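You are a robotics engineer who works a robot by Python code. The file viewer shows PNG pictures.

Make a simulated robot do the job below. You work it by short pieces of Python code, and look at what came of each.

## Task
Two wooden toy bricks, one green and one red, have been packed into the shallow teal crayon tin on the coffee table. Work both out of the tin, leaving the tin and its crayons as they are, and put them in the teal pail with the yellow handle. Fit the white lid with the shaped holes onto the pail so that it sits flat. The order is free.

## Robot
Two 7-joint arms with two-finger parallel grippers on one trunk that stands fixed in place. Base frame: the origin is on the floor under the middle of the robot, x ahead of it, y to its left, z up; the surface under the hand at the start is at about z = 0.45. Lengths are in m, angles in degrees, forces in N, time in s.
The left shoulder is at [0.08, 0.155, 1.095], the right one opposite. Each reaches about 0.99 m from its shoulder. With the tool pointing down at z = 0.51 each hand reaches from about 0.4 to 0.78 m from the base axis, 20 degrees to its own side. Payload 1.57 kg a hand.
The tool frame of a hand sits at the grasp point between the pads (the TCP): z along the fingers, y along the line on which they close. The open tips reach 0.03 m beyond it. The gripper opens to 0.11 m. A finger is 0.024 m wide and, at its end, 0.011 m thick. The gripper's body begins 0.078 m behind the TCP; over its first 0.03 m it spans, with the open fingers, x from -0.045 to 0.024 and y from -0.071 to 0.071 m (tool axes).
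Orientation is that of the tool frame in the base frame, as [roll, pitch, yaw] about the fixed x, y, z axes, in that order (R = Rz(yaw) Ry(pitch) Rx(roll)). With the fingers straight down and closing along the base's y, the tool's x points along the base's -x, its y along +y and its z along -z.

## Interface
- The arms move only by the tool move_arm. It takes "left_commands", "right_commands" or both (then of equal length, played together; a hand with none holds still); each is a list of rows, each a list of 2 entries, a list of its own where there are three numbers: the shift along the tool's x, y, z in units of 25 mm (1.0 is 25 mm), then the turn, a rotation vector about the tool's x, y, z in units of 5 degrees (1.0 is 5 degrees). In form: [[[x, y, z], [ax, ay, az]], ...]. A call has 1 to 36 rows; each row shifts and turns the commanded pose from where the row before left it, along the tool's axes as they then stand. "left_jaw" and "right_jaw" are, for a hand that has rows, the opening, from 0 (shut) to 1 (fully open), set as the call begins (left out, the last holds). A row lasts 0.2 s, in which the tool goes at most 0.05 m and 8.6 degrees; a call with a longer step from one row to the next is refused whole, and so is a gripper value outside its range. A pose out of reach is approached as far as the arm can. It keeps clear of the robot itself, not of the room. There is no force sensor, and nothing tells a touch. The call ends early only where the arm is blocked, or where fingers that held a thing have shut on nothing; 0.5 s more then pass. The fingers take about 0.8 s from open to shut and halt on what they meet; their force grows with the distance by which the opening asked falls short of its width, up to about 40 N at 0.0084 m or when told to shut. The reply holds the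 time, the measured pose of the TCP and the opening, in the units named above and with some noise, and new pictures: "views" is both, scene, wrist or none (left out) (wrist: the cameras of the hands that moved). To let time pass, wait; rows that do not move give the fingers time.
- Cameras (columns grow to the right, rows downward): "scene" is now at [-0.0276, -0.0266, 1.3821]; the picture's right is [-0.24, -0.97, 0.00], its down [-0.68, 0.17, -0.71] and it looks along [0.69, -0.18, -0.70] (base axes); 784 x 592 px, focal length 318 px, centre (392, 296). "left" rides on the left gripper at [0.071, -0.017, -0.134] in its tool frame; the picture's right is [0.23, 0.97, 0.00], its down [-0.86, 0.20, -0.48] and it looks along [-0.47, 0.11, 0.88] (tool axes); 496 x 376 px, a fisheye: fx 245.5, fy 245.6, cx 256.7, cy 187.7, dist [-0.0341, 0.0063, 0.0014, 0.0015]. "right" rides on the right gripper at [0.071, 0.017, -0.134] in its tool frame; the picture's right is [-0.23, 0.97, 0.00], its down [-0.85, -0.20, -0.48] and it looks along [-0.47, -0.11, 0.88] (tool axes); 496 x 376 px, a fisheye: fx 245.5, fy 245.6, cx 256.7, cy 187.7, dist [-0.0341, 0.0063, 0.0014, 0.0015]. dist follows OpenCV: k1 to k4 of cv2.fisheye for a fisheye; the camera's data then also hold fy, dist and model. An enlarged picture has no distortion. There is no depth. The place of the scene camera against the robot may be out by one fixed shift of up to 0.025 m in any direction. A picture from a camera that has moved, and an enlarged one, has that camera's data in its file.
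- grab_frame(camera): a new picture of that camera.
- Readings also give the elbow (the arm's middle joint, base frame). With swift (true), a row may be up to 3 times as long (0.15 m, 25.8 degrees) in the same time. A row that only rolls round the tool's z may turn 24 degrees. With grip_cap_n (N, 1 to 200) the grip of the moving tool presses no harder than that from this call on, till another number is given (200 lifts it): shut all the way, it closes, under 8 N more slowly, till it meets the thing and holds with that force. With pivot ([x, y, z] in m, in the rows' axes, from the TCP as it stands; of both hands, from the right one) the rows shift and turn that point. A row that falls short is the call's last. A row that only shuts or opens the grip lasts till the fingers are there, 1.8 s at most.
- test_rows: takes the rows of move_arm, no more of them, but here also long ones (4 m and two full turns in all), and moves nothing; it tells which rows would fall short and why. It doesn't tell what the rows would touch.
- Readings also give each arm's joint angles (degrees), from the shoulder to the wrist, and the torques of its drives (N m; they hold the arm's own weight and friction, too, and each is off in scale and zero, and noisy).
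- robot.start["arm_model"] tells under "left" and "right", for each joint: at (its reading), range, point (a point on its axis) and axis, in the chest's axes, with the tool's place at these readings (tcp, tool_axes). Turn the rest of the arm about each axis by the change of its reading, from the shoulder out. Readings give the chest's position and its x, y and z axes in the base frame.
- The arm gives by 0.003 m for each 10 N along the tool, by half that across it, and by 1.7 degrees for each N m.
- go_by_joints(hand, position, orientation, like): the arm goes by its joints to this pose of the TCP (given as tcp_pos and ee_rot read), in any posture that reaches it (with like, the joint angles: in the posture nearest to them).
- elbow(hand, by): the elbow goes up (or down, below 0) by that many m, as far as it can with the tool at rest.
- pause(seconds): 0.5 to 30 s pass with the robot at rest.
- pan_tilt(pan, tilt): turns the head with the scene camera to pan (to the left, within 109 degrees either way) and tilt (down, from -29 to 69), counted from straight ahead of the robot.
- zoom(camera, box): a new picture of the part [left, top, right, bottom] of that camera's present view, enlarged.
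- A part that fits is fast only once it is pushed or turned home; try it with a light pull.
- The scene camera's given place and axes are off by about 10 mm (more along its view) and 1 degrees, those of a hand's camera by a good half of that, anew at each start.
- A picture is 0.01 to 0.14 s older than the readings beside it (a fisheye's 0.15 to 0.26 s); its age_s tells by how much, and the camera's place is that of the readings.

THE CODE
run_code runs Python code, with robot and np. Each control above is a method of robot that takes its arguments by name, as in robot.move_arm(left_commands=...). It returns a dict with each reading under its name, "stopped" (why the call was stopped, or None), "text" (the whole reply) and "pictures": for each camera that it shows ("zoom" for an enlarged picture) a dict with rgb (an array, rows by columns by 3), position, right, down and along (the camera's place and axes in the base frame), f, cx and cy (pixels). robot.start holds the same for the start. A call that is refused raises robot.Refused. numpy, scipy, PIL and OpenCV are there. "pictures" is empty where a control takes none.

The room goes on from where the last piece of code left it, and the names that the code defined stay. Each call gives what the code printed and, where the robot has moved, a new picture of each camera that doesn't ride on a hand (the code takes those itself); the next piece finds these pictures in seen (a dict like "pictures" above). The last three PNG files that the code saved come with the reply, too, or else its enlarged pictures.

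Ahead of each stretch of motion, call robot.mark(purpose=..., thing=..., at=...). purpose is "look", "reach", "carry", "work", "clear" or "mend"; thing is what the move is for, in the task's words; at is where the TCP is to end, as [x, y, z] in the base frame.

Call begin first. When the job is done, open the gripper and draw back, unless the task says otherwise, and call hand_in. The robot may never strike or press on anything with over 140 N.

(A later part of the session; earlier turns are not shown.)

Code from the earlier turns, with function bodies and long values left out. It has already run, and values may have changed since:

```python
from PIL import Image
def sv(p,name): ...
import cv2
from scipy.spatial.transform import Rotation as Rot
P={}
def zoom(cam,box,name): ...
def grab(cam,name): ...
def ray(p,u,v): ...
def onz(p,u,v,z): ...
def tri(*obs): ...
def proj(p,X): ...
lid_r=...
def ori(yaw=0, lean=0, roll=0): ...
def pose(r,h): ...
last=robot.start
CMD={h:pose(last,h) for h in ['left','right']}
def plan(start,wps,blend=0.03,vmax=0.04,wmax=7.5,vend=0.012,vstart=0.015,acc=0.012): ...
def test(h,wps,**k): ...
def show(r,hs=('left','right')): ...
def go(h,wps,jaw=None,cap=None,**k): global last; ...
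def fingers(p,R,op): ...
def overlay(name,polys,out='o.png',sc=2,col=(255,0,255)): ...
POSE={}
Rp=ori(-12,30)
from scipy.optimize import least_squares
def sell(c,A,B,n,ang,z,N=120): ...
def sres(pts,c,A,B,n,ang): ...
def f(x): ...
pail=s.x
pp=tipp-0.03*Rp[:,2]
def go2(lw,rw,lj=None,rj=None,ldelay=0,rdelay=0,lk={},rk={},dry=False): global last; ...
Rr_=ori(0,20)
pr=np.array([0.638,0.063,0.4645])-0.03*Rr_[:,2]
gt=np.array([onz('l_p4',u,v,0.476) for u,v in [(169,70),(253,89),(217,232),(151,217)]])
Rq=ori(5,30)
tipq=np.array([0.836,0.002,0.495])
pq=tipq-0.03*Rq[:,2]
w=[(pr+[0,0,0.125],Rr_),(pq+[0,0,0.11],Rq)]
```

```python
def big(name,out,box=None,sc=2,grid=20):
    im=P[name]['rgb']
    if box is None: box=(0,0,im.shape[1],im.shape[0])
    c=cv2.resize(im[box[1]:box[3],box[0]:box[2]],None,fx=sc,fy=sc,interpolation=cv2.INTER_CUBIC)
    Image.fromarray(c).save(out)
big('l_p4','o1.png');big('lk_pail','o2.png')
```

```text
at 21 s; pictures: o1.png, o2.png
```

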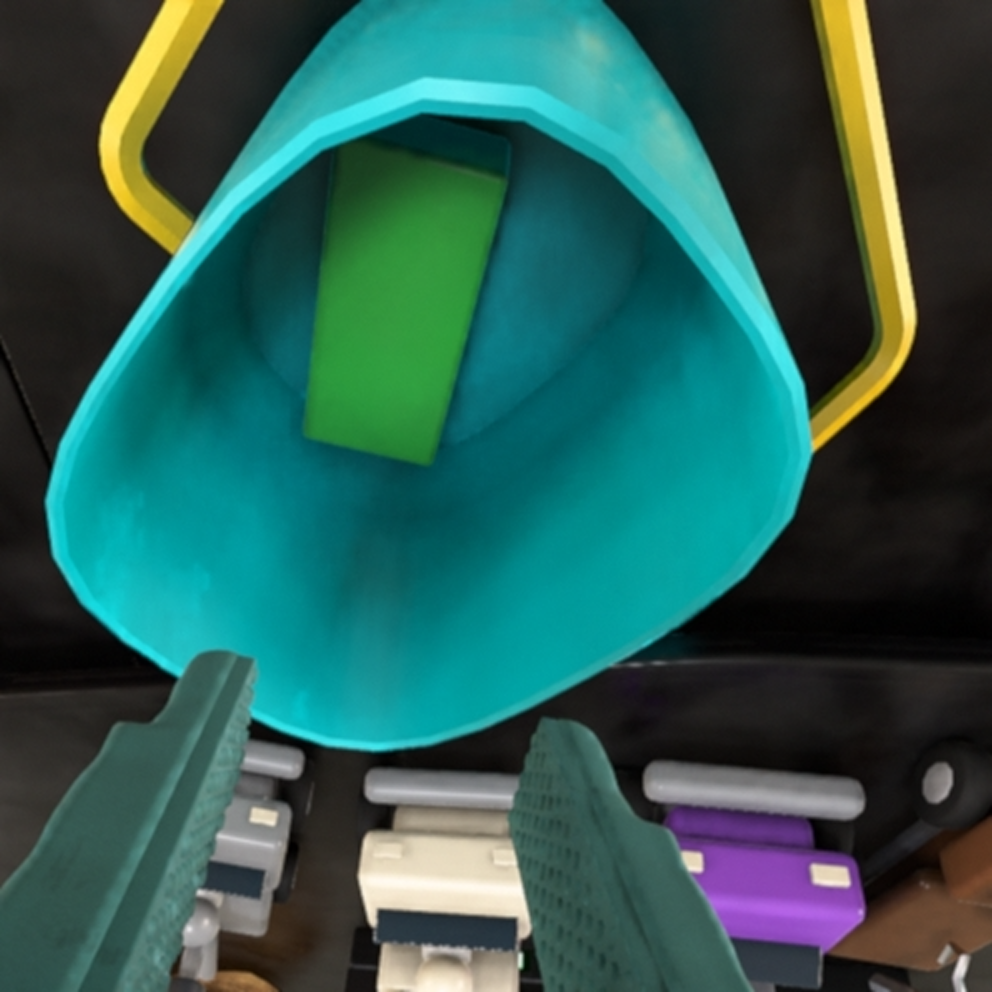

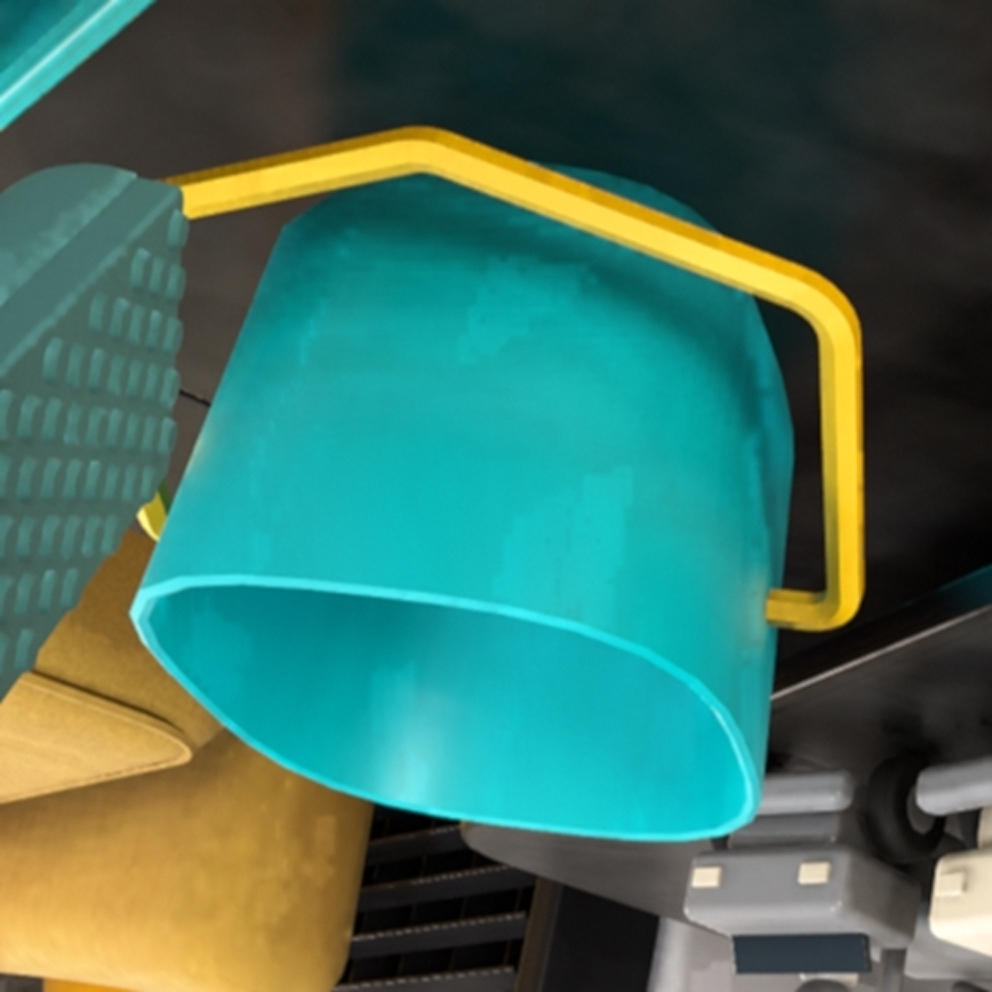

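```python
h2=lambda L:[((u+.5)/2-.5,(v+.5)/2-.5) for u,v in L]
RIM={'l_p4':h2([(422,78),(536,87),(630,137),(700,216),(765,308),(803,380),(812,450),(794,517),(748,577),(680,627),(600,672),(500,722),(440,744),(376,752),(313,744),(255,720),(165,672),(120,642),(80,604),(53,556),(46,501),(60,443),(93,381),(150,297),(232,192),(315,119)]),
'r_p1':h2([(443,105),(544,97),(645,125),(730,200),(800,300),(818,355),(813,418),(783,476),(730,540),(670,598),(355,684),(285,662),(235,634),(203,595),(187,546),(190,488),(212,418),(250,332),(297,238),(360,160)]),
'lk_pail':h2([(131,612),(141,590),(180,576),(245,574),(350,582),(470,598),(575,622),(650,650),(705,685),(742,735),(759,790),(755,818),(727,835),(675,841),(580,836),(470,822),(380,804),(290,770),(225,727),(165,670)])}
def fitrim(RIM,x0,W={}):
    def f(x): return np.concatenate([W.get(n,1)*sres(np.array([onz(n,u,v,x[6]) for u,v in L]),x[:2],*x[2:6]) for n,L in RIM.items()])*1000
    s=least_squares(f,x0,x_scale=[.01,.01,.01,.01,1,10,.01]);print(s.x,np.round(s.fun,1));return s.x
pail2=fitrim(RIM,pail,{'lk_pail':0.5})
for n,L in RIM.items():
    pts=np.array([onz(n,u,v,pail2[6]) for u,v in L]);s=least_squares(lambda x:sres(pts,x[:2],*x[2:6])*1000,pail2[:6],x_scale=[.01,.01,.01,.01,1,10]);print(n,s.x,s.fun.std())
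def boxd(X,lo,hi):
    d=np.maximum(np.array(lo)-X,X-np.array(hi));return np.where((d<0).all(1),d.max(1),np.linalg.norm(np.maximum(d,0),axis=1))
def clear(p,R,op,pl):
    rim=np.vstack([sell(pl[:2],pl[2]-d,pl[3]-d,*pl[4:]) for d in (0,0.004)]);X=(rim-p)@R;Xa=X.copy();Xa[:,1]=abs(Xa[:,1])
    return np.round([1000*boxd(X,[-.045,-.071,-.11],[.024,.071,-.078]).min(),1000*boxd(Xa,[-.016,op/2,-.08],[.016,op/2+.02,-.062]).min(),1000*boxd(Xa,[-.013,op/2,-.065],[.013,op/2+.02,.03]).min()],1)
print('green case',clear(pp,Rp,0.04,pail),clear(pp,Rp,0.053,pail),clear(pp,Rp,0.053,pail2))
for x in (0.822,0.826,0.83):
  for yaw in (-8,0,5):
    R=ori(yaw,27);p=np.array([x,-0.007,0.494])-0.03*R[:,2];print(x,yaw,clear(p,R,0.053,pail2))
```

```text
[ 0.8198 -0.0014  0.0632  0.0792  2.9804 47.9889  0.5586] [ 0.9  0.8  1.3  0.9  0.7  0.7  0.5  1.1  1.6  1.   0.4  0.   0.5  0.8
  1.9  1.8  2.9  3.1  3.1  2.8  2.6  2.3  1.7  1.1  0.9  1.1 -0.2 -0.4
  1.2  0.8 -1.6 -2.  -1.9 -2.5 -2.6 -2.2 -5.9 -4.8 -4.1 -3.6 -2.1 -0.9
 -0.6 -1.1 -0.7 -0.6 -2.  -2.1 -1.7 -1.3 -0.7 -0.5  0.2  1.2  1.8  1.7
  1.3  1.2  0.7  0.1  0.5  0.7  0.5 -0.5 -1.  -1.2]
l_p4 [ 0.8201 -0.0024  0.0641  0.0809  2.9931 46.7779] 0.329356052409493
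r_p1 [ 0.8171 -0.0005  0.0616  0.0768  2.8646 47.4151] 0.503349521764635
lk_pail [ 0.8225 -0.0004  0.0637  0.0792  2.8765 45.8326] 0.6738151945072213
green case [ 6.8 -2.2 -4.5] [ 6.8 -2.2 -6.9] [4.1 1.2 4.3]
0.822 -8 [20.8 10.2 -2.7]
0.822 0 [20.8 10.2 -5.1]
0.822 5 [20.8 10.2 -4.3]
0.826 -8 [20.8 10.2 -2.1]
0.826 0 [20.8 10.2 -1.5]
0.826 5 [20.8 10.1 -4.7]
0.83 -8 [20.8 10.2 -1.6]
0.83 0 [20.8 10.2 -1.2]
0.83 5 [20.8 10.1 -1.5]
at 21 s; pictures: none, as the robot has not moved
```

```python
sh=np.array([0.08,-0.155,1.095])
def wd(p,R): return np.linalg.norm(p-0.243*R[:,2]-sh)
R=ori(12,25);print('ref short 3mm',wd(np.array([0.838,-0.005,0.478])-0.03*R[:,2],R)); R=ori(12,30);print('ref ok',wd(np.array([0.838,-0.005,0.478])-0.03*R[:,2],R))
pl=np.array([0.8195,-0.0015,0.063,0.079,2.95,47,0.557])
# brick in tool frame
p0,Rr0=POSE['r_r2']; bc=np.array([[x,y,z] for x in (0.597,0.6785) for y in (0.0435,0.0845) for z in (0.456,0.475)]); bt=(bc-p0)@Rr0
res=[]
for x in np.arange(0.818,0.837,0.003):
 for y in np.arange(-0.018,0.004,0.003):
  for yaw in (-15,-5,5,15):
   for lean in (20,22,24,26,28):
    for roll in (0,15,30,45):
      R=ori(yaw,lean,roll);p=np.array([x,y,0.498])-0.03*R[:,2]
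      if wd(p,R)>0.7385: continue
      B=p+bt@R.T; cb=-sres(B,pl[:2],pl[2]*.92-.004,pl[3]*.92-.004,*pl[4:6]).max()*1000
      c=clear(p,R,0.048,pl);res.append((min(c.min(),cb),x,y,yaw,lean,roll,cb,c.min(),B[:,2].min()))
res.sort(reverse=True)
for r in res[:8]:print(np.round(r,3))
print()
for r in [r for r in res if r[5]<=15][:6]:print(np.round(r,3))
```

```text
ref short 3mm 0.7541093280091827
ref ok 0.7413552795880354
[ 6.     0.818  0.003 15.    22.     0.     6.149  6.     0.489]
[ 4.8    0.821  0.003  5.    24.     0.     5.41   4.8    0.488]
[ 4.7    0.827 -0.    -5.    26.     0.     5.636  4.7    0.486]
[ 4.7    0.824  0.003 -5.    26.     0.     5.823  4.7    0.486]
[ 4.6    0.827 -0.    -5.    28.     0.     5.574  4.6    0.485]
[ 4.5    0.818  0.003  5.    22.     0.     7.627  4.5    0.489]
[ 4.4    0.824 -0.    -5.    26.     0.     8.024  4.4    0.486]
[ 4.3    0.821 -0.     5.    24.     0.     7.657  4.3    0.488]

[ 6.     0.818  0.003 15.    22.     0.     6.149  6.     0.489]
[ 4.8    0.821  0.003  5.    24.     0.     5.41   4.8    0.488]
[ 4.7    0.827 -0.    -5.    26.     0.     5.636  4.7    0.486]
[ 4.7    0.824  0.003 -5.    26.     0.     5.823  4.7    0.486]
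[ 4.6    0.827 -0.    -5.    28.     0.     5.574  4.6    0.485]
[ 4.5    0.818  0.003  5.    22.     0.     7.627  4.5    0.489]
at 21 s; pictures: none, as the robot has not moved
```

```python
res=[]
for x in np.arange(0.810,0.83,0.002):
 for y in np.arange(-0.008,0.002,0.002):
  for yaw in (0,5,10,15,20):
   for lean in (17,18,19,20,21,22,24):
      R=ori(yaw,lean);p=np.array([x,y,0.491])-0.03*R[:,2]
      if wd(p,R)>0.744: continue
      B=p+bt@R.T; cb=-sres(B,pl[:2],pl[2]*.92-.004,pl[3]*.92-.004,*pl[4:6]).max()*1000
      c=clear(p,R,0.048,pl);res.append((min(c.min(),cb),x,y,yaw,lean,cb,c.min(),B[:,2].min(),wd(p,R)))
res.sort(reverse=True)
for r in res[:8]:print(np.round(r,3))
r=res[0];Rq=ori(r[3],r[4]);pq=np.array([r[1],r[2],0.491])-0.03*Rq[:,2]
w=[(pq+[0,0,0.075],Rq),(pq,Rq)]
print(test('right',w))
for p,R in plan(CMD['right'],w,vend=0.007,vmax=0.03)[1]:
    B=p+bt@R.T;print(p,clear(p,R,0.04,pl),B[:,2].min().round(3),-sres(B,pl[:2],pl[2]-.004,pl[3]-.004,*pl[4:6]).max()*1000)
```

```text
[ 4.1    0.824  0.     5.    24.     5.512  4.1    0.481  0.74 ]
[ 3.9    0.826  0.     5.    24.     4.055  3.9    0.481  0.742]
[ 3.8    0.82   0.    20.    22.     6.789  3.8    0.482  0.743]
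[ 3.6    0.824  0.    20.    24.     3.9    3.6    0.481  0.741]
[ 3.6    0.822  0.    15.    22.     5.634  3.6    0.482  0.744]
[ 3.5    0.826 -0.002 20.    24.     4.006  3.5    0.481  0.742]
[ 3.5    0.82   0.     5.    22.     8.501  3.5    0.482  0.743]
[ 3.3    0.828 -0.004 20.    24.     4.105  3.3    0.481  0.744]
(5, 'every row is in reach')
[0.8179 0.0001 0.6181] [118.7 108.4  40.2] 0.579 3.831821575552428
[ 0.8134 -0.0008  0.5946] [98.1 87.1 23.6] 0.556 8.953844286791746
[ 0.8119 -0.0011  0.5681] [72.5 61.3 19.2] 0.53 10.710483337022898
[ 0.8118 -0.0011  0.5415] [46.  34.7 11.1] 0.504 10.745463897058015
[ 0.8118 -0.0011  0.5246] [29.1 18.   7. ] 0.487 10.745463897058015
[ 0.8118 -0.0011  0.5184] [22.9 12.   4.5] 0.481 10.745463897058015
at 21 s; pictures: scene
```

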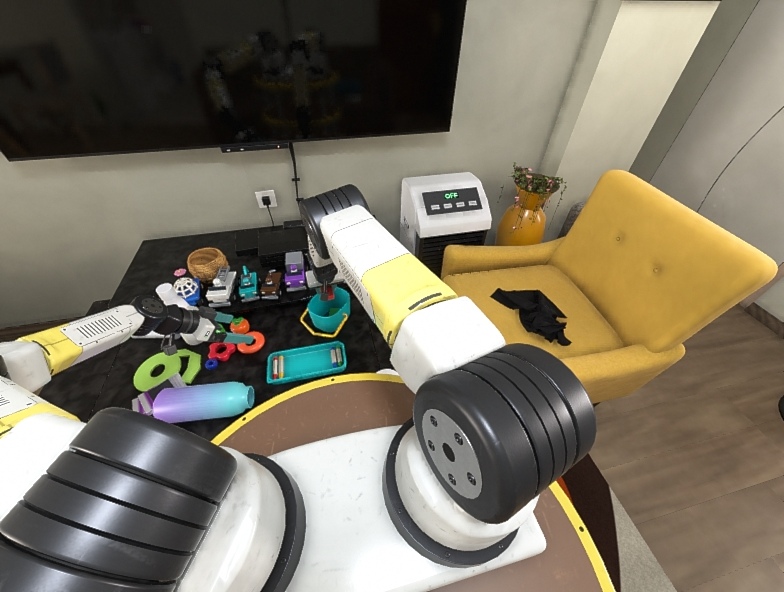

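```python
robot.mark(purpose='carry',thing='red brick',at=pq.tolist())
go('right',w,vend=0.007,vmax=0.03)
zoom('right',[110,40,400,280],'r_p2');POSE['r_p2']=pose(last,'right')
zoom('left',[140,125,280,260],'lk_p2')
Image.fromarray((P['lk_p2']['rgb']//2+P['lk_p1']['rgb']//2)).save('o2.png')
```

```text
t 23.2 stopped None
right [0.8115, -0.0001, 0.5178] [180.0, 24.0, -174.9] 0.0391 q [-11.5, 109.0, -15.4, 25.6, 1.9, 23.4, 10.7] tau [-4.56, -27.86, -1.96, -8.72, -0.11, -0.55, 0.08] err mm [-0.3  1.  -0.6]
r_p2 (496, 496, 3) {'position': array([0.6917, 0.0066, 0.6103]), 'right': array([0.1185, 0.9885, 0.0938]), 'down': array([ 0.5992, -0.1465,  0.7871]), 'along': array([ 0.7918, -0.0371, -0.6097]), 'f': np.float64(304.2), 'cx': np.float64(251.8), 'cy': np.float64(304.1), 'age_s': np.float64(0.184)}
lk_p2 (496, 496, 3) {'position': array([0.5949, 0.3961, 0.6953]), 'right': array([ 0.6992,  0.7002, -0.1442]), 'down': array([ 0.3588, -0.1693,  0.9179]), 'along': array([ 0.6182, -0.6936, -0.3697]), 'f': np.float64(778.2), 'cx': np.float64(419.1), 'cy': np.float64(229.7), 'age_s': np.float64(0.235)}
at 23 s; pictures: scene, r_p2.png, lk_p2.png, o2.png
```

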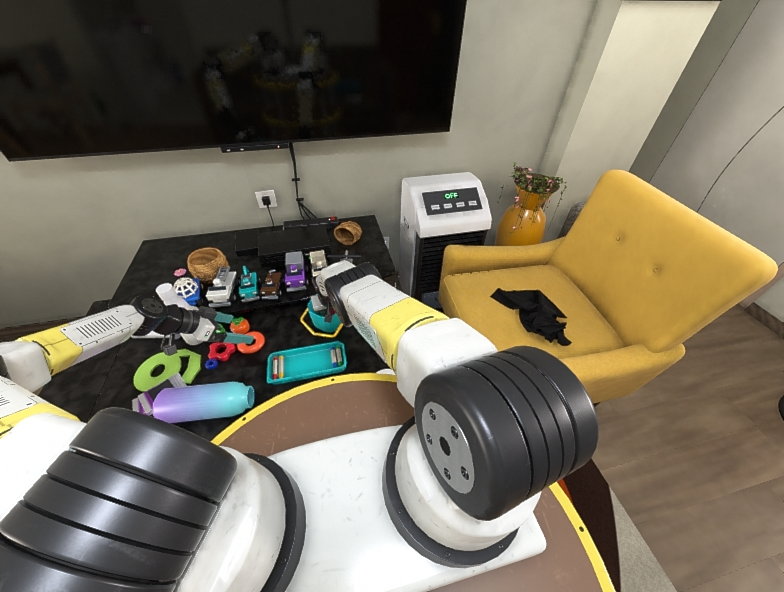

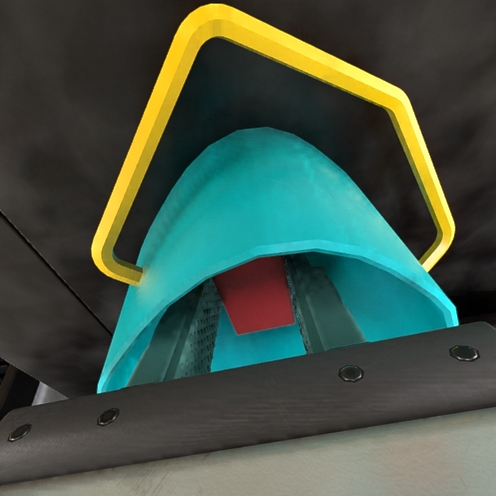

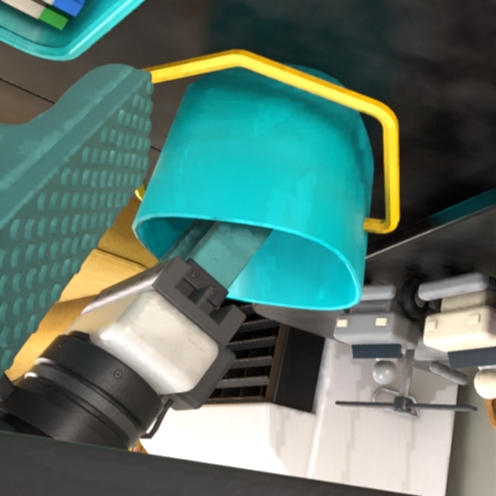

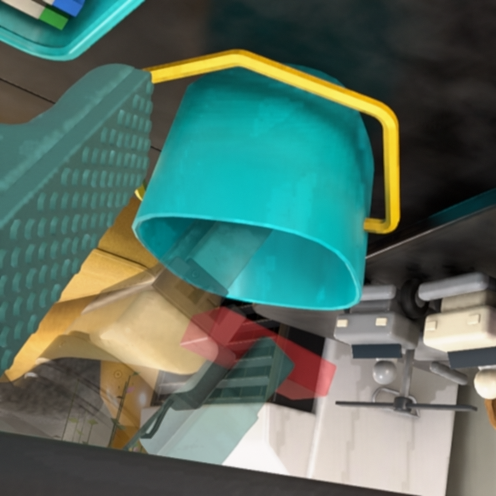

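```python
up=pq+[-0.005,0,0.115]
robot.mark(purpose='clear',thing='red brick',at=up.tolist())
go('right',[],jaw=0.048)
go('right',[(up,Rq)],vend=0.018)
zoom('right',[130,45,370,215],'r_p4');POSE['r_p4']=pose(last,'right');big('r_p4','r_p4.png')
zoom('left',[160,125,265,225],'lk_pail2');POSE['lk_pail2']=pose(last,'left')
print(np.abs(P['lk_pail2']['rgb'].astype(int)-P['lk_pail']['rgb'])[:400].mean())
zoom('left',[15,68,95,145],'lk_lid');POSE['lk_lid']=pose(last,'left')
```

```text
t 23.9 stopped None
right [0.8114, -0.0003, 0.5176] [-179.9, 24.1, -174.8] 0.0478 q [-11.5, 109.2, -15.4, 25.4, 1.8, 23.6, 10.8] tau [-4.81, -28.03, -1.58, -8.3, -0.05, -0.58, -0.01] err mm [-0.4  0.8 -0.8]
t 25.4 stopped None
right [0.8066, -0.0006, 0.6323] [-179.9, 24.1, -174.8] 0.0478 q [-16.3, 86.1, -13.8, 58.0, 1.8, 14.5, 9.1] tau [-4.24, -28.26, -1.72, -7.79, -0.07, -0.45, -0.01] err mm [-0.2  0.5 -1.1]
r_p4 (496, 496, 3) {'position': array([0.6874, 0.0066, 0.7263]), 'right': array([0.1178, 0.9888, 0.0916]), 'down': array([ 0.6008, -0.1444,  0.7861]), 'along': array([ 0.7906, -0.0376, -0.6112]), 'f': np.float64(394.3), 'cx': np.float64(265.0), 'cy': np.float64(372.6), 'age_s': np.float64(0.182)}
lk_pail2 (496, 496, 3) {'position': array([0.595 , 0.396 , 0.6951]), 'right': array([ 0.6992,  0.7002, -0.1444]), 'down': array([ 0.359 , -0.1691,  0.9179]), 'along': array([ 0.6182, -0.6937, -0.3696]), 'f': np.float64(1068.7), 'cx': np.float64(458.8), 'cy': np.float64(309.8), 'age_s': np.float64(0.234)}
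5.622404233870967
lk_lid (496, 496, 3) {'position': array([0.595 , 0.396 , 0.6951]), 'right': array([ 0.6992,  0.7002, -0.1444]), 'down': array([ 0.359 , -0.1691,  0.9179]), 'along': array([ 0.6182, -0.6937, -0.3696]), 'f': np.float64(256.6), 'cx': np.float64(550.0), 'cy': np.float64(550.0), 'age_s': np.float64(0.234)}
at 25 s; pictures: scene, r_p4.png, lk_pail2.png, lk_lid.png
```

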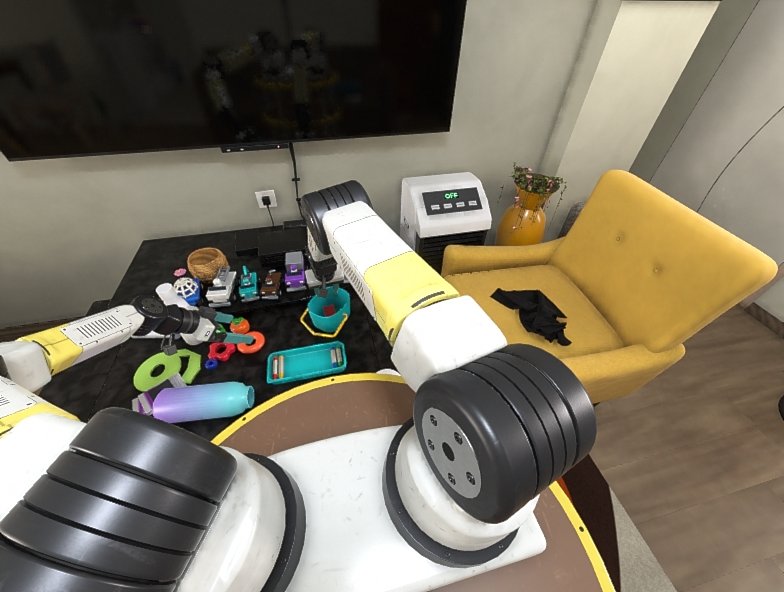

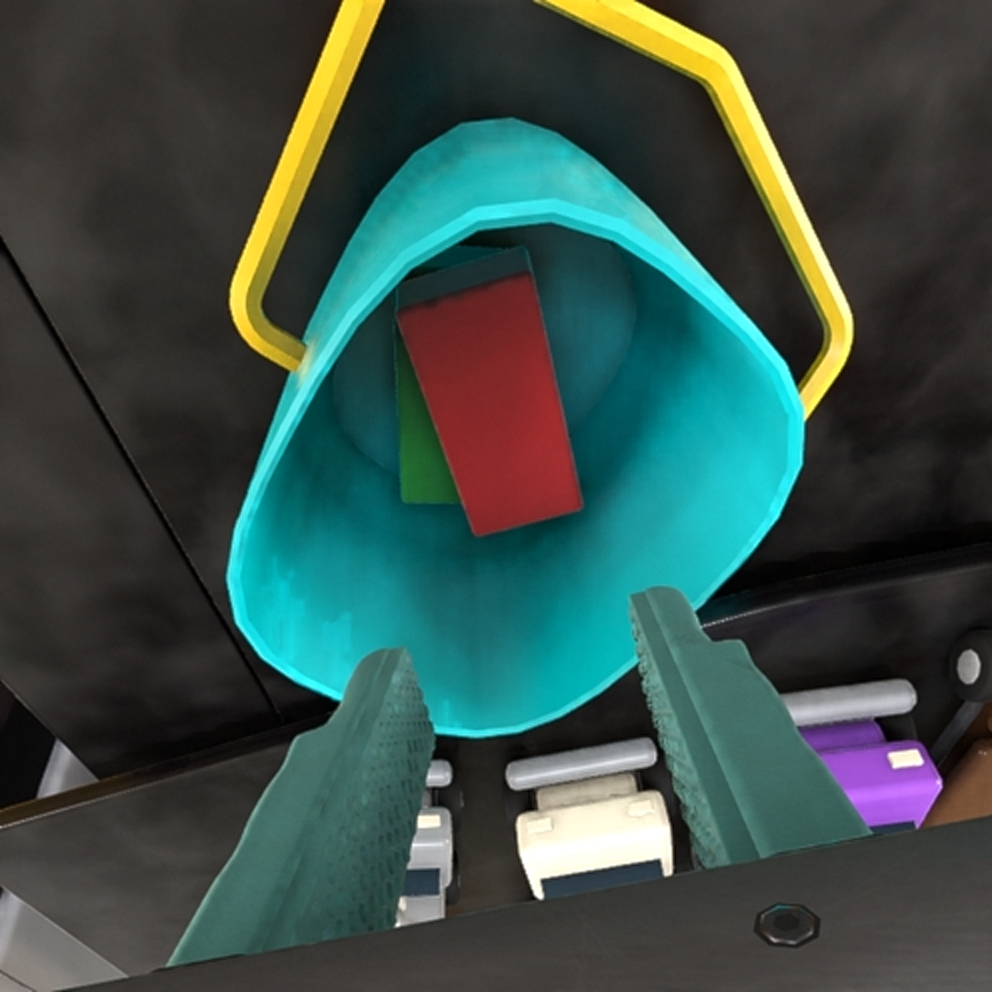

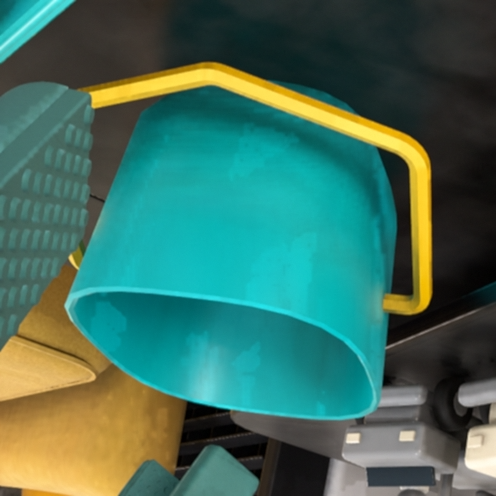

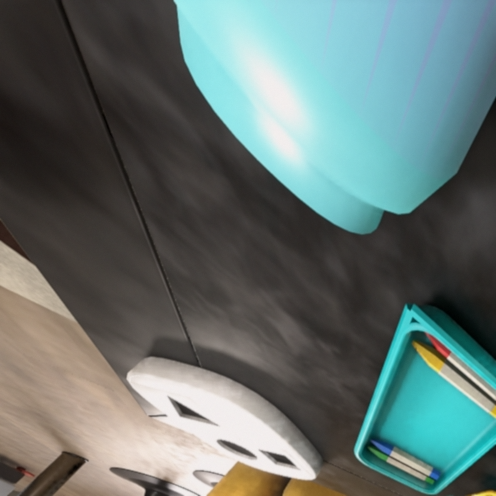

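```python
zoom('left',[30,80,85,135],'lk_lid2');POSE['lk_lid2']=pose(last,'left');big('lk_lid2','lk_lid2.png')
lid0=[0.4636,-0.1266,0.0675,0.084,2.95,31]
overlay('lk_lid2',[sell(lid0[:2],*lid0[2:],z) for z in (0.489,0.47,0.452)],'o1.png')
overlay('l_lid2',[sell(lid0[:2],*lid0[2:],z) for z in (0.489,0.47,0.452)],'o2.png')
def ab(c,ang,a,b,z):
    ca,sa=np.cos(np.radians(ang)),np.sin(np.radians(ang));return np.array([c[0]+a*ca+b*sa,c[1]+a*sa-b*ca,z])
for lean in (0,5,8,10,12,15,18):
    R=ori(47,lean);p=ab(pl,47,-0.026,-0.003,0.560)-0.016*R[:,2];print(lean,p,wd(p,R),test('right',[(p+[0,0,0.06],R),(p,R)]))
```

```text
lk_lid2 (496, 496, 3) {'position': array([0.595 , 0.396 , 0.6951]), 'right': array([ 0.6992,  0.7002, -0.1444]), 'down': array([ 0.359 , -0.1691,  0.9179]), 'along': array([ 0.6182, -0.6937, -0.3696]), 'f': np.float64(716.1), 'cx': np.float64(1126.0), 'cy': np.float64(612.0), 'age_s': np.float64(0.234)}
0 [ 0.7996 -0.0185  0.576 ] 0.7826898325207539 (10, 'right hand would fall short: row 7, 8, 9, 10 (row 7: the arm is stretched; short by 0.002 m and 6.0 degrees; no clear posture reaches the last pose from here; it does with the tool turned by [1.0, -30.0, 0.0] degrees about the base axes)')
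5 [ 0.7986 -0.0195  0.5759] 0.7661555226843707 (10, 'right hand would fall short: row 8, 9, 10 (row 8: the arm is stretched; short by 0.016 m and 3.0 degrees; no clear posture reaches the last pose from here; it does with the tool turned by [1.0, -30.0, -2.0] degrees about the base axes)')
8 [ 0.7981 -0.0201  0.5758] 0.7567846484166741 (10, 'right hand would fall short: row 9, 10 (row 9: the arm is stretched; short by 0.021 m and 0.0 degrees; no clear posture reaches the last pose from here; it does with the tool turned by [1.0, -30.0, -3.0] degrees about the base axes)')
10 [ 0.7977 -0.0205  0.5758] 0.7507923968809507 (10, 'right hand would fall short: row 10 (row 10: the arm is stretched; short by 0.009 m and 0.0 degrees; no clear posture reaches the last pose from here; it does with the tool turned by [1.0, -30.0, -4.0] degrees about the base axes)')
12 [ 0.7973 -0.0209  0.5757] 0.7450185748850388 (10, 'every row is in reach')
15 [ 0.7967 -0.0215  0.5755] 0.7367941058033259 (10, 'every row is in reach')
18 [ 0.7962 -0.0221  0.5752] 0.7291290505475052 (9, 'every row is in reach')
at 25 s; pictures: scene, lk_lid2.png, o1.png, o2.png
```

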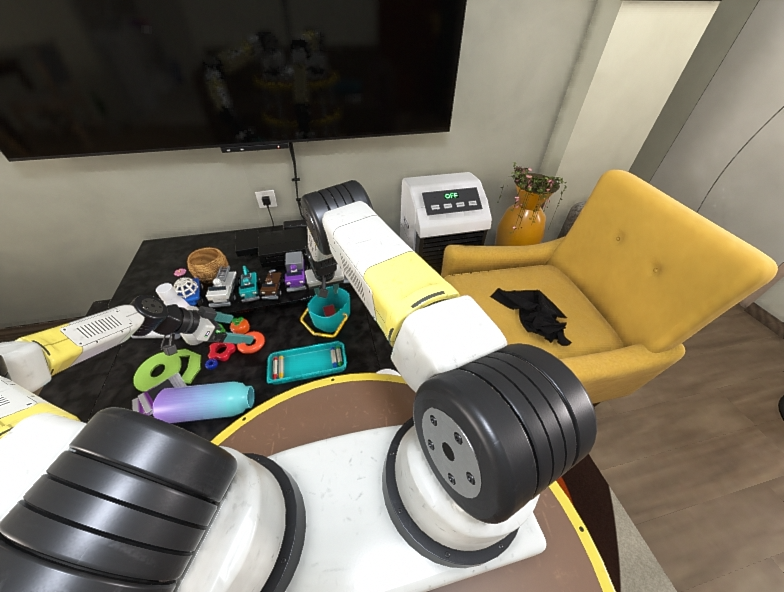

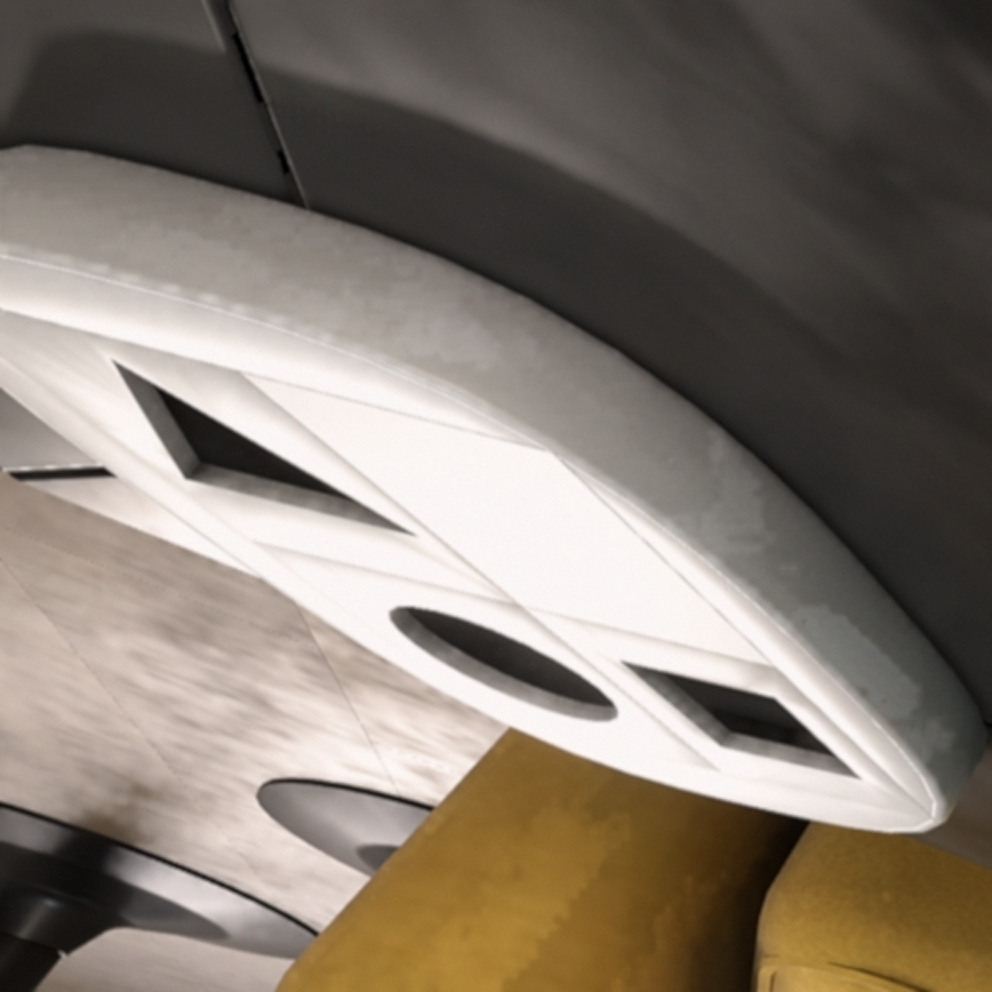

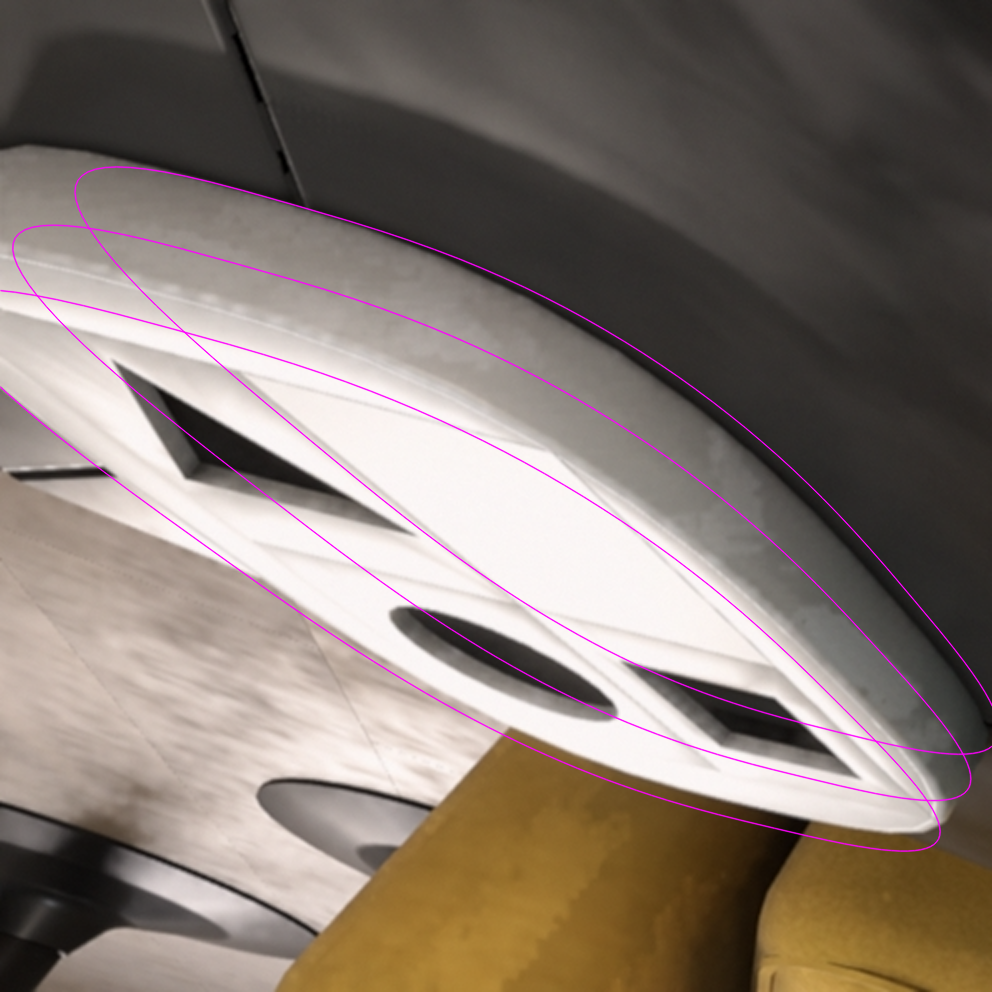

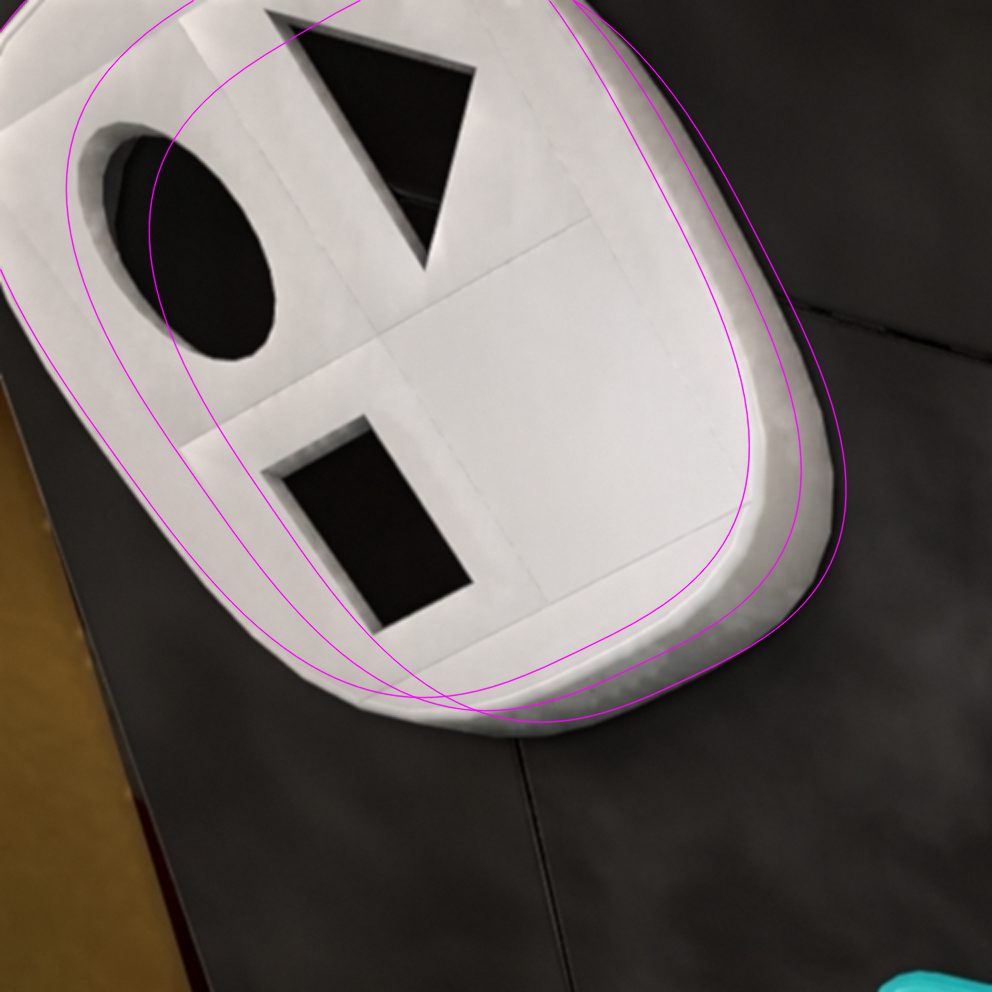

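```python
zoom('right',[195,125,320,215],'r_tips');POSE['r_tips']=pose(last,'right')
overlay('r_tips',fingers(*pose(last,'right'),last['right_opening']),'r_tips.png')
zoom('left',[160,205,225,265],'lk_tips')
overlay('lk_tips',fingers(*pose(last,'right'),last['right_opening']),'lk_tips.png')
zoom('scene',[300,265,350,305],'s_tips')
```

```text
r_tips (496, 496, 3) {'position': array([0.6874, 0.0066, 0.7263]), 'right': array([0.1178, 0.9888, 0.0916]), 'down': array([ 0.6008, -0.1444,  0.7861]), 'along': array([ 0.7906, -0.0376, -0.6112]), 'f': np.float64(927.1), 'cx': np.float64(244.3), 'cy': np.float64(319.3), 'age_s': np.float64(0.182)}
lk_tips (496, 496, 3) {'position': array([0.595 , 0.396 , 0.6951]), 'right': array([ 0.6992,  0.7002, -0.1444]), 'down': array([ 0.359 , -0.1691,  0.9179]), 'along': array([ 0.6182, -0.6937, -0.3696]), 'f': np.float64(1624.0), 'cx': np.float64(706.9), 'cy': np.float64(-92.5), 'age_s': np.float64(0.234)}
s_tips (592, 784, 3) {'position': array([-0.0272, -0.0251,  1.3821]), 'right': array([-0.2446, -0.9696,  0.0024]), 'down': array([-0.6799,  0.1697, -0.7134]), 'along': array([ 0.6914, -0.1761, -0.7007]), 'f': np.float64(4710.7), 'cx': np.float64(1383.6), 'cy': np.float64(458.8), 'age_s': np.float64(0.034)}
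at 25 s; pictures: r_tips.png, lk_tips.png, s_tips.png
```

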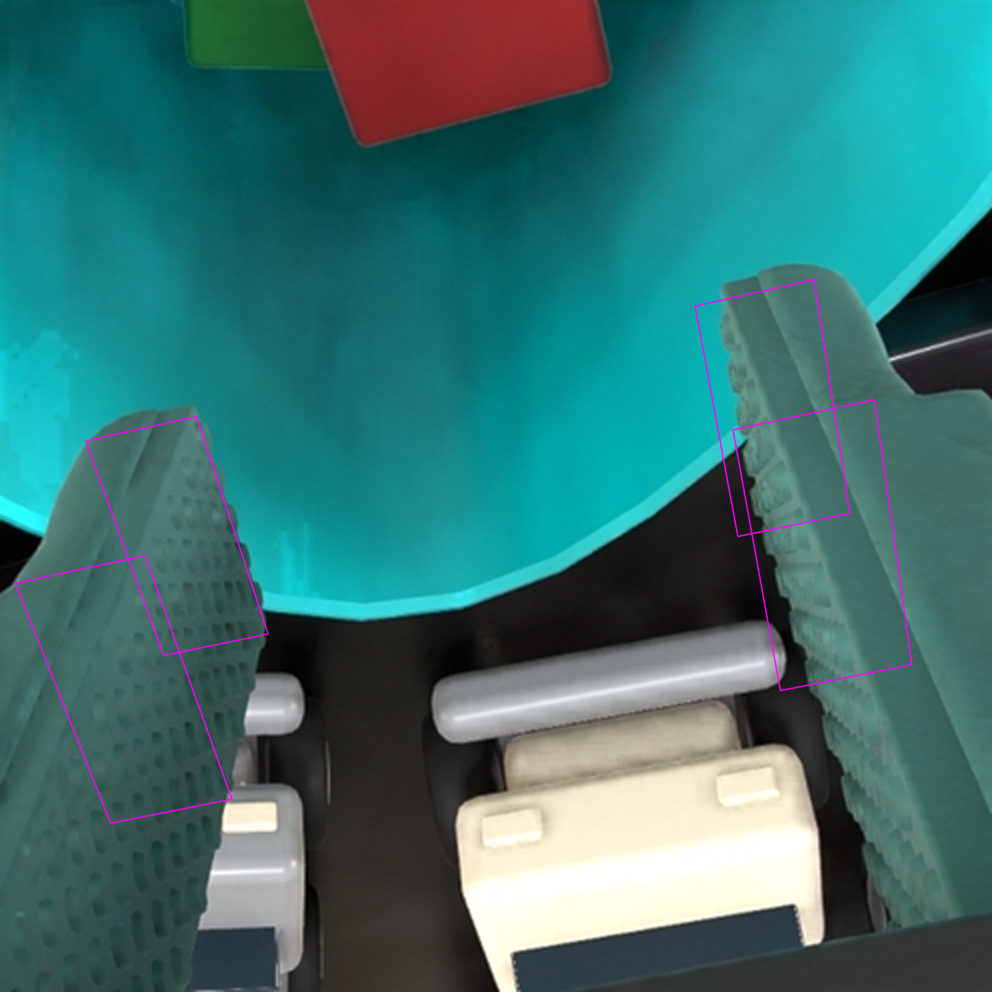

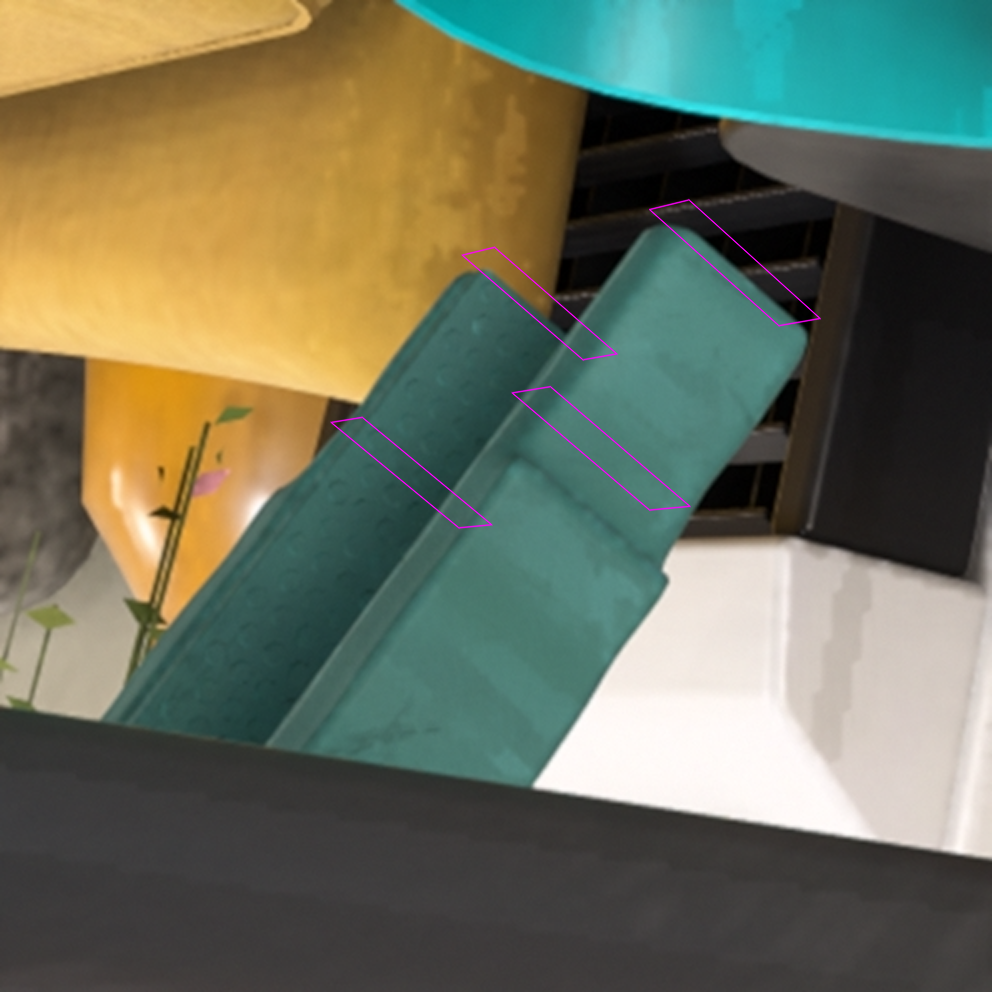

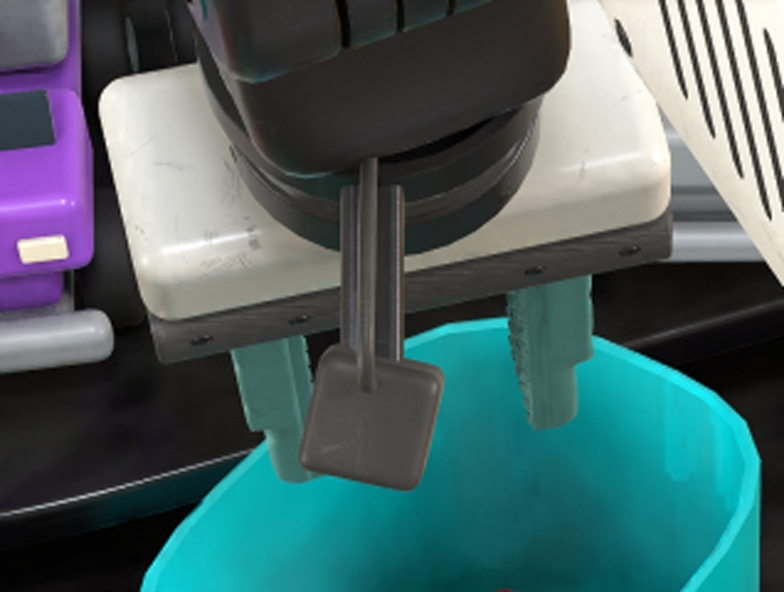

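```python
ZL=0.482
pts=np.array([onz('r_lid',u,v,ZL-0.002) for u,v in lid_r]);s=least_squares(lambda x:sres(pts,x[:2],*x[2:6])*1000,lid0,x_scale=[.01,.01,.01,.01,1,10]);lid1=s.x;print(lid1,s.fun.std())
cc=np.mean([onz('r_lid',u,v,ZL) for u,v in [(160,261),(160,337),(127,299),(194,299)]],0);print(cc)
yawL=lid1[5]+2; RL=ori(yawL,12)
gc=cc+RL[:,1]*(0.055+0.0085)   # grip centre in the plane of the lid top
pL=gc+[0,0,-0.003]-0.015*RL[:,2]; print(gc,pL,pL+0.03*RL[:,2])
def carry_pose(lid,pl_,ztop):
    Rz=Rot.from_euler('z',pl_[5]-lid[5],degrees=True).as_matrix()
    return Rz@(pL-np.r_[lid[:2],ZL])+np.r_[pl_[:2],ztop],Rz@RL
pE,RE=carry_pose(lid1,pl,0.563);print(pE,wd(pE-[0,0,0.012],RE))
w=[(pL+[0.0,0,0.135],RL),(pL+[0,0,0.05],RL)]
print(test('right',w+[(pL,RL)],blend=0.07),test('right',[(pL+[0,0,0.13],RL),(pE+[0,0,0.06],RE),(pE-[0,0,0.012],RE)]))
robot.mark(purpose='reach',thing='white lid',at=pL.tolist())
go('right',w,jaw=0.11,blend=0.1,vmax=0.045)
zoom('right',[100,20,420,270],'r_l1');POSE['r_l1']=pose(last,'right')
overlay('r_l1',[sell(lid1[:2],*lid1[2:],ZL),sell(cc,.02,.02,2,0,ZL)]+fingers(*pose(last,'right'),last['right_opening'])[::2],'o1.png')
```

```text
[ 0.464  -0.1259  0.0691  0.0858  3.0038 31.3547] 0.557305870781688
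[ 0.4569 -0.1675  0.482 ]
[ 0.4219 -0.1144  0.482 ] [ 0.4193 -0.1161  0.4937] [ 0.4245 -0.1127  0.4643]
[ 0.7738 -0.0041  0.5747] 0.7321448377917301
(16, 'every row is in reach') (23, 'every row is in reach')
t 28.3 stopped None
right [0.4191, -0.115, 0.5423] [179.8, 12.1, -146.6] 0.1101 q [-8.0, 83.3, -13.2, 120.9, -16.8, -35.3, -12.0] tau [-3.08, -20.35, -1.38, 0.8, 0.03, -0.26, -0.01] err mm [-0.2  1.1 -1.4]
r_l1 (496, 496, 3) {'position': array([ 0.3283, -0.1563,  0.6588]), 'right': array([-0.3516,  0.9348,  0.0501]), 'down': array([0.7241, 0.2376, 0.6475]), 'along': array([ 0.5933,  0.264 , -0.7604]), 'f': np.float64(247.5), 'cx': np.float64(240.0), 'cy': np.float64(326.5), 'age_s': np.float64(0.163)}
at 28 s; pictures: scene, r_l1.png, o1.png
```

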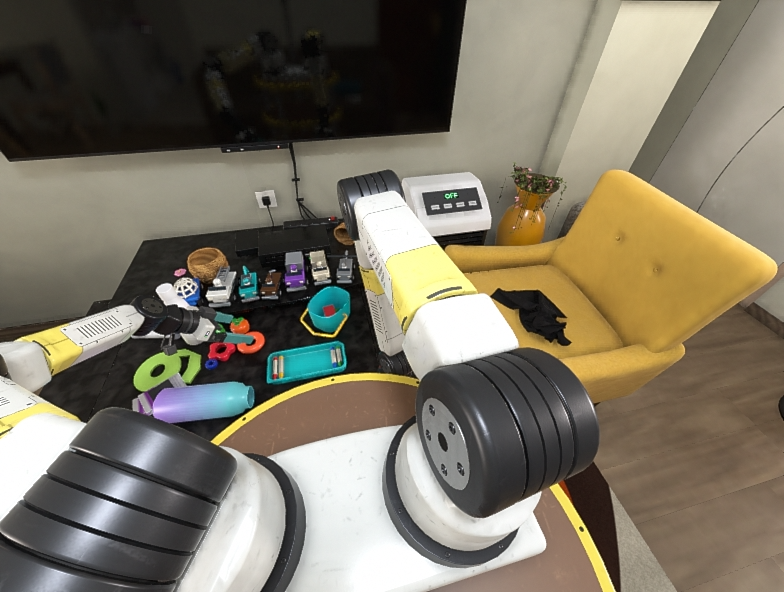

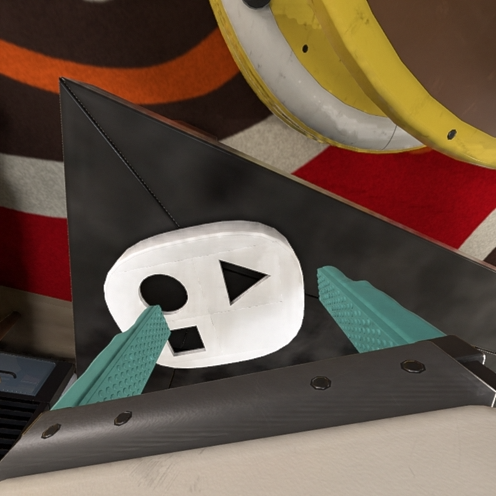

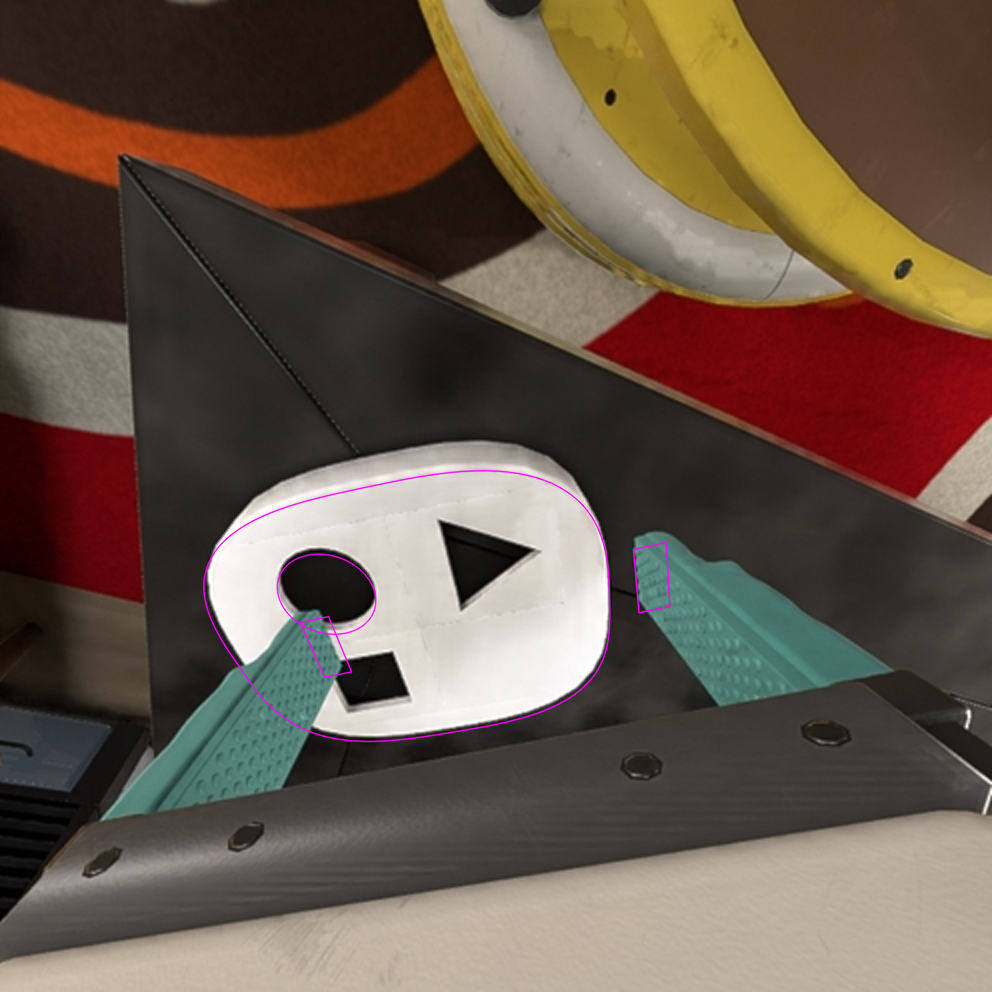

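```python
zoom('right',[135,85,345,235],'r_l2');POSE['r_l2']=pose(last,'right');big('r_l2','r_l2.png')
big('r_lid','o1.png')
zoom('left',[10,70,95,150],'lk_l2');POSE['lk_l2']=pose(last,'left');big('lk_l2','lk_l2.png')
```

```text
r_l2 (496, 496, 3) {'position': array([ 0.3283, -0.1563,  0.6588]), 'right': array([-0.3516,  0.9348,  0.0501]), 'down': array([0.7241, 0.2376, 0.6475]), 'along': array([ 0.5933,  0.264 , -0.7604]), 'f': np.float64(497.8), 'cx': np.float64(293.7), 'cy': np.float64(318.0), 'age_s': np.float64(0.163)}
lk_l2 (496, 496, 3) {'position': array([0.5948, 0.396 , 0.6953]), 'right': array([ 0.6992,  0.7003, -0.144 ]), 'down': array([ 0.3588, -0.1694,  0.9179]), 'along': array([ 0.6183, -0.6935, -0.3698]), 'f': np.float64(253.2), 'cx': np.float64(542.8), 'cy': np.float64(542.8), 'age_s': np.float64(0.215)}
at 28 s; pictures: r_l2.png, o1.png, lk_l2.png
```

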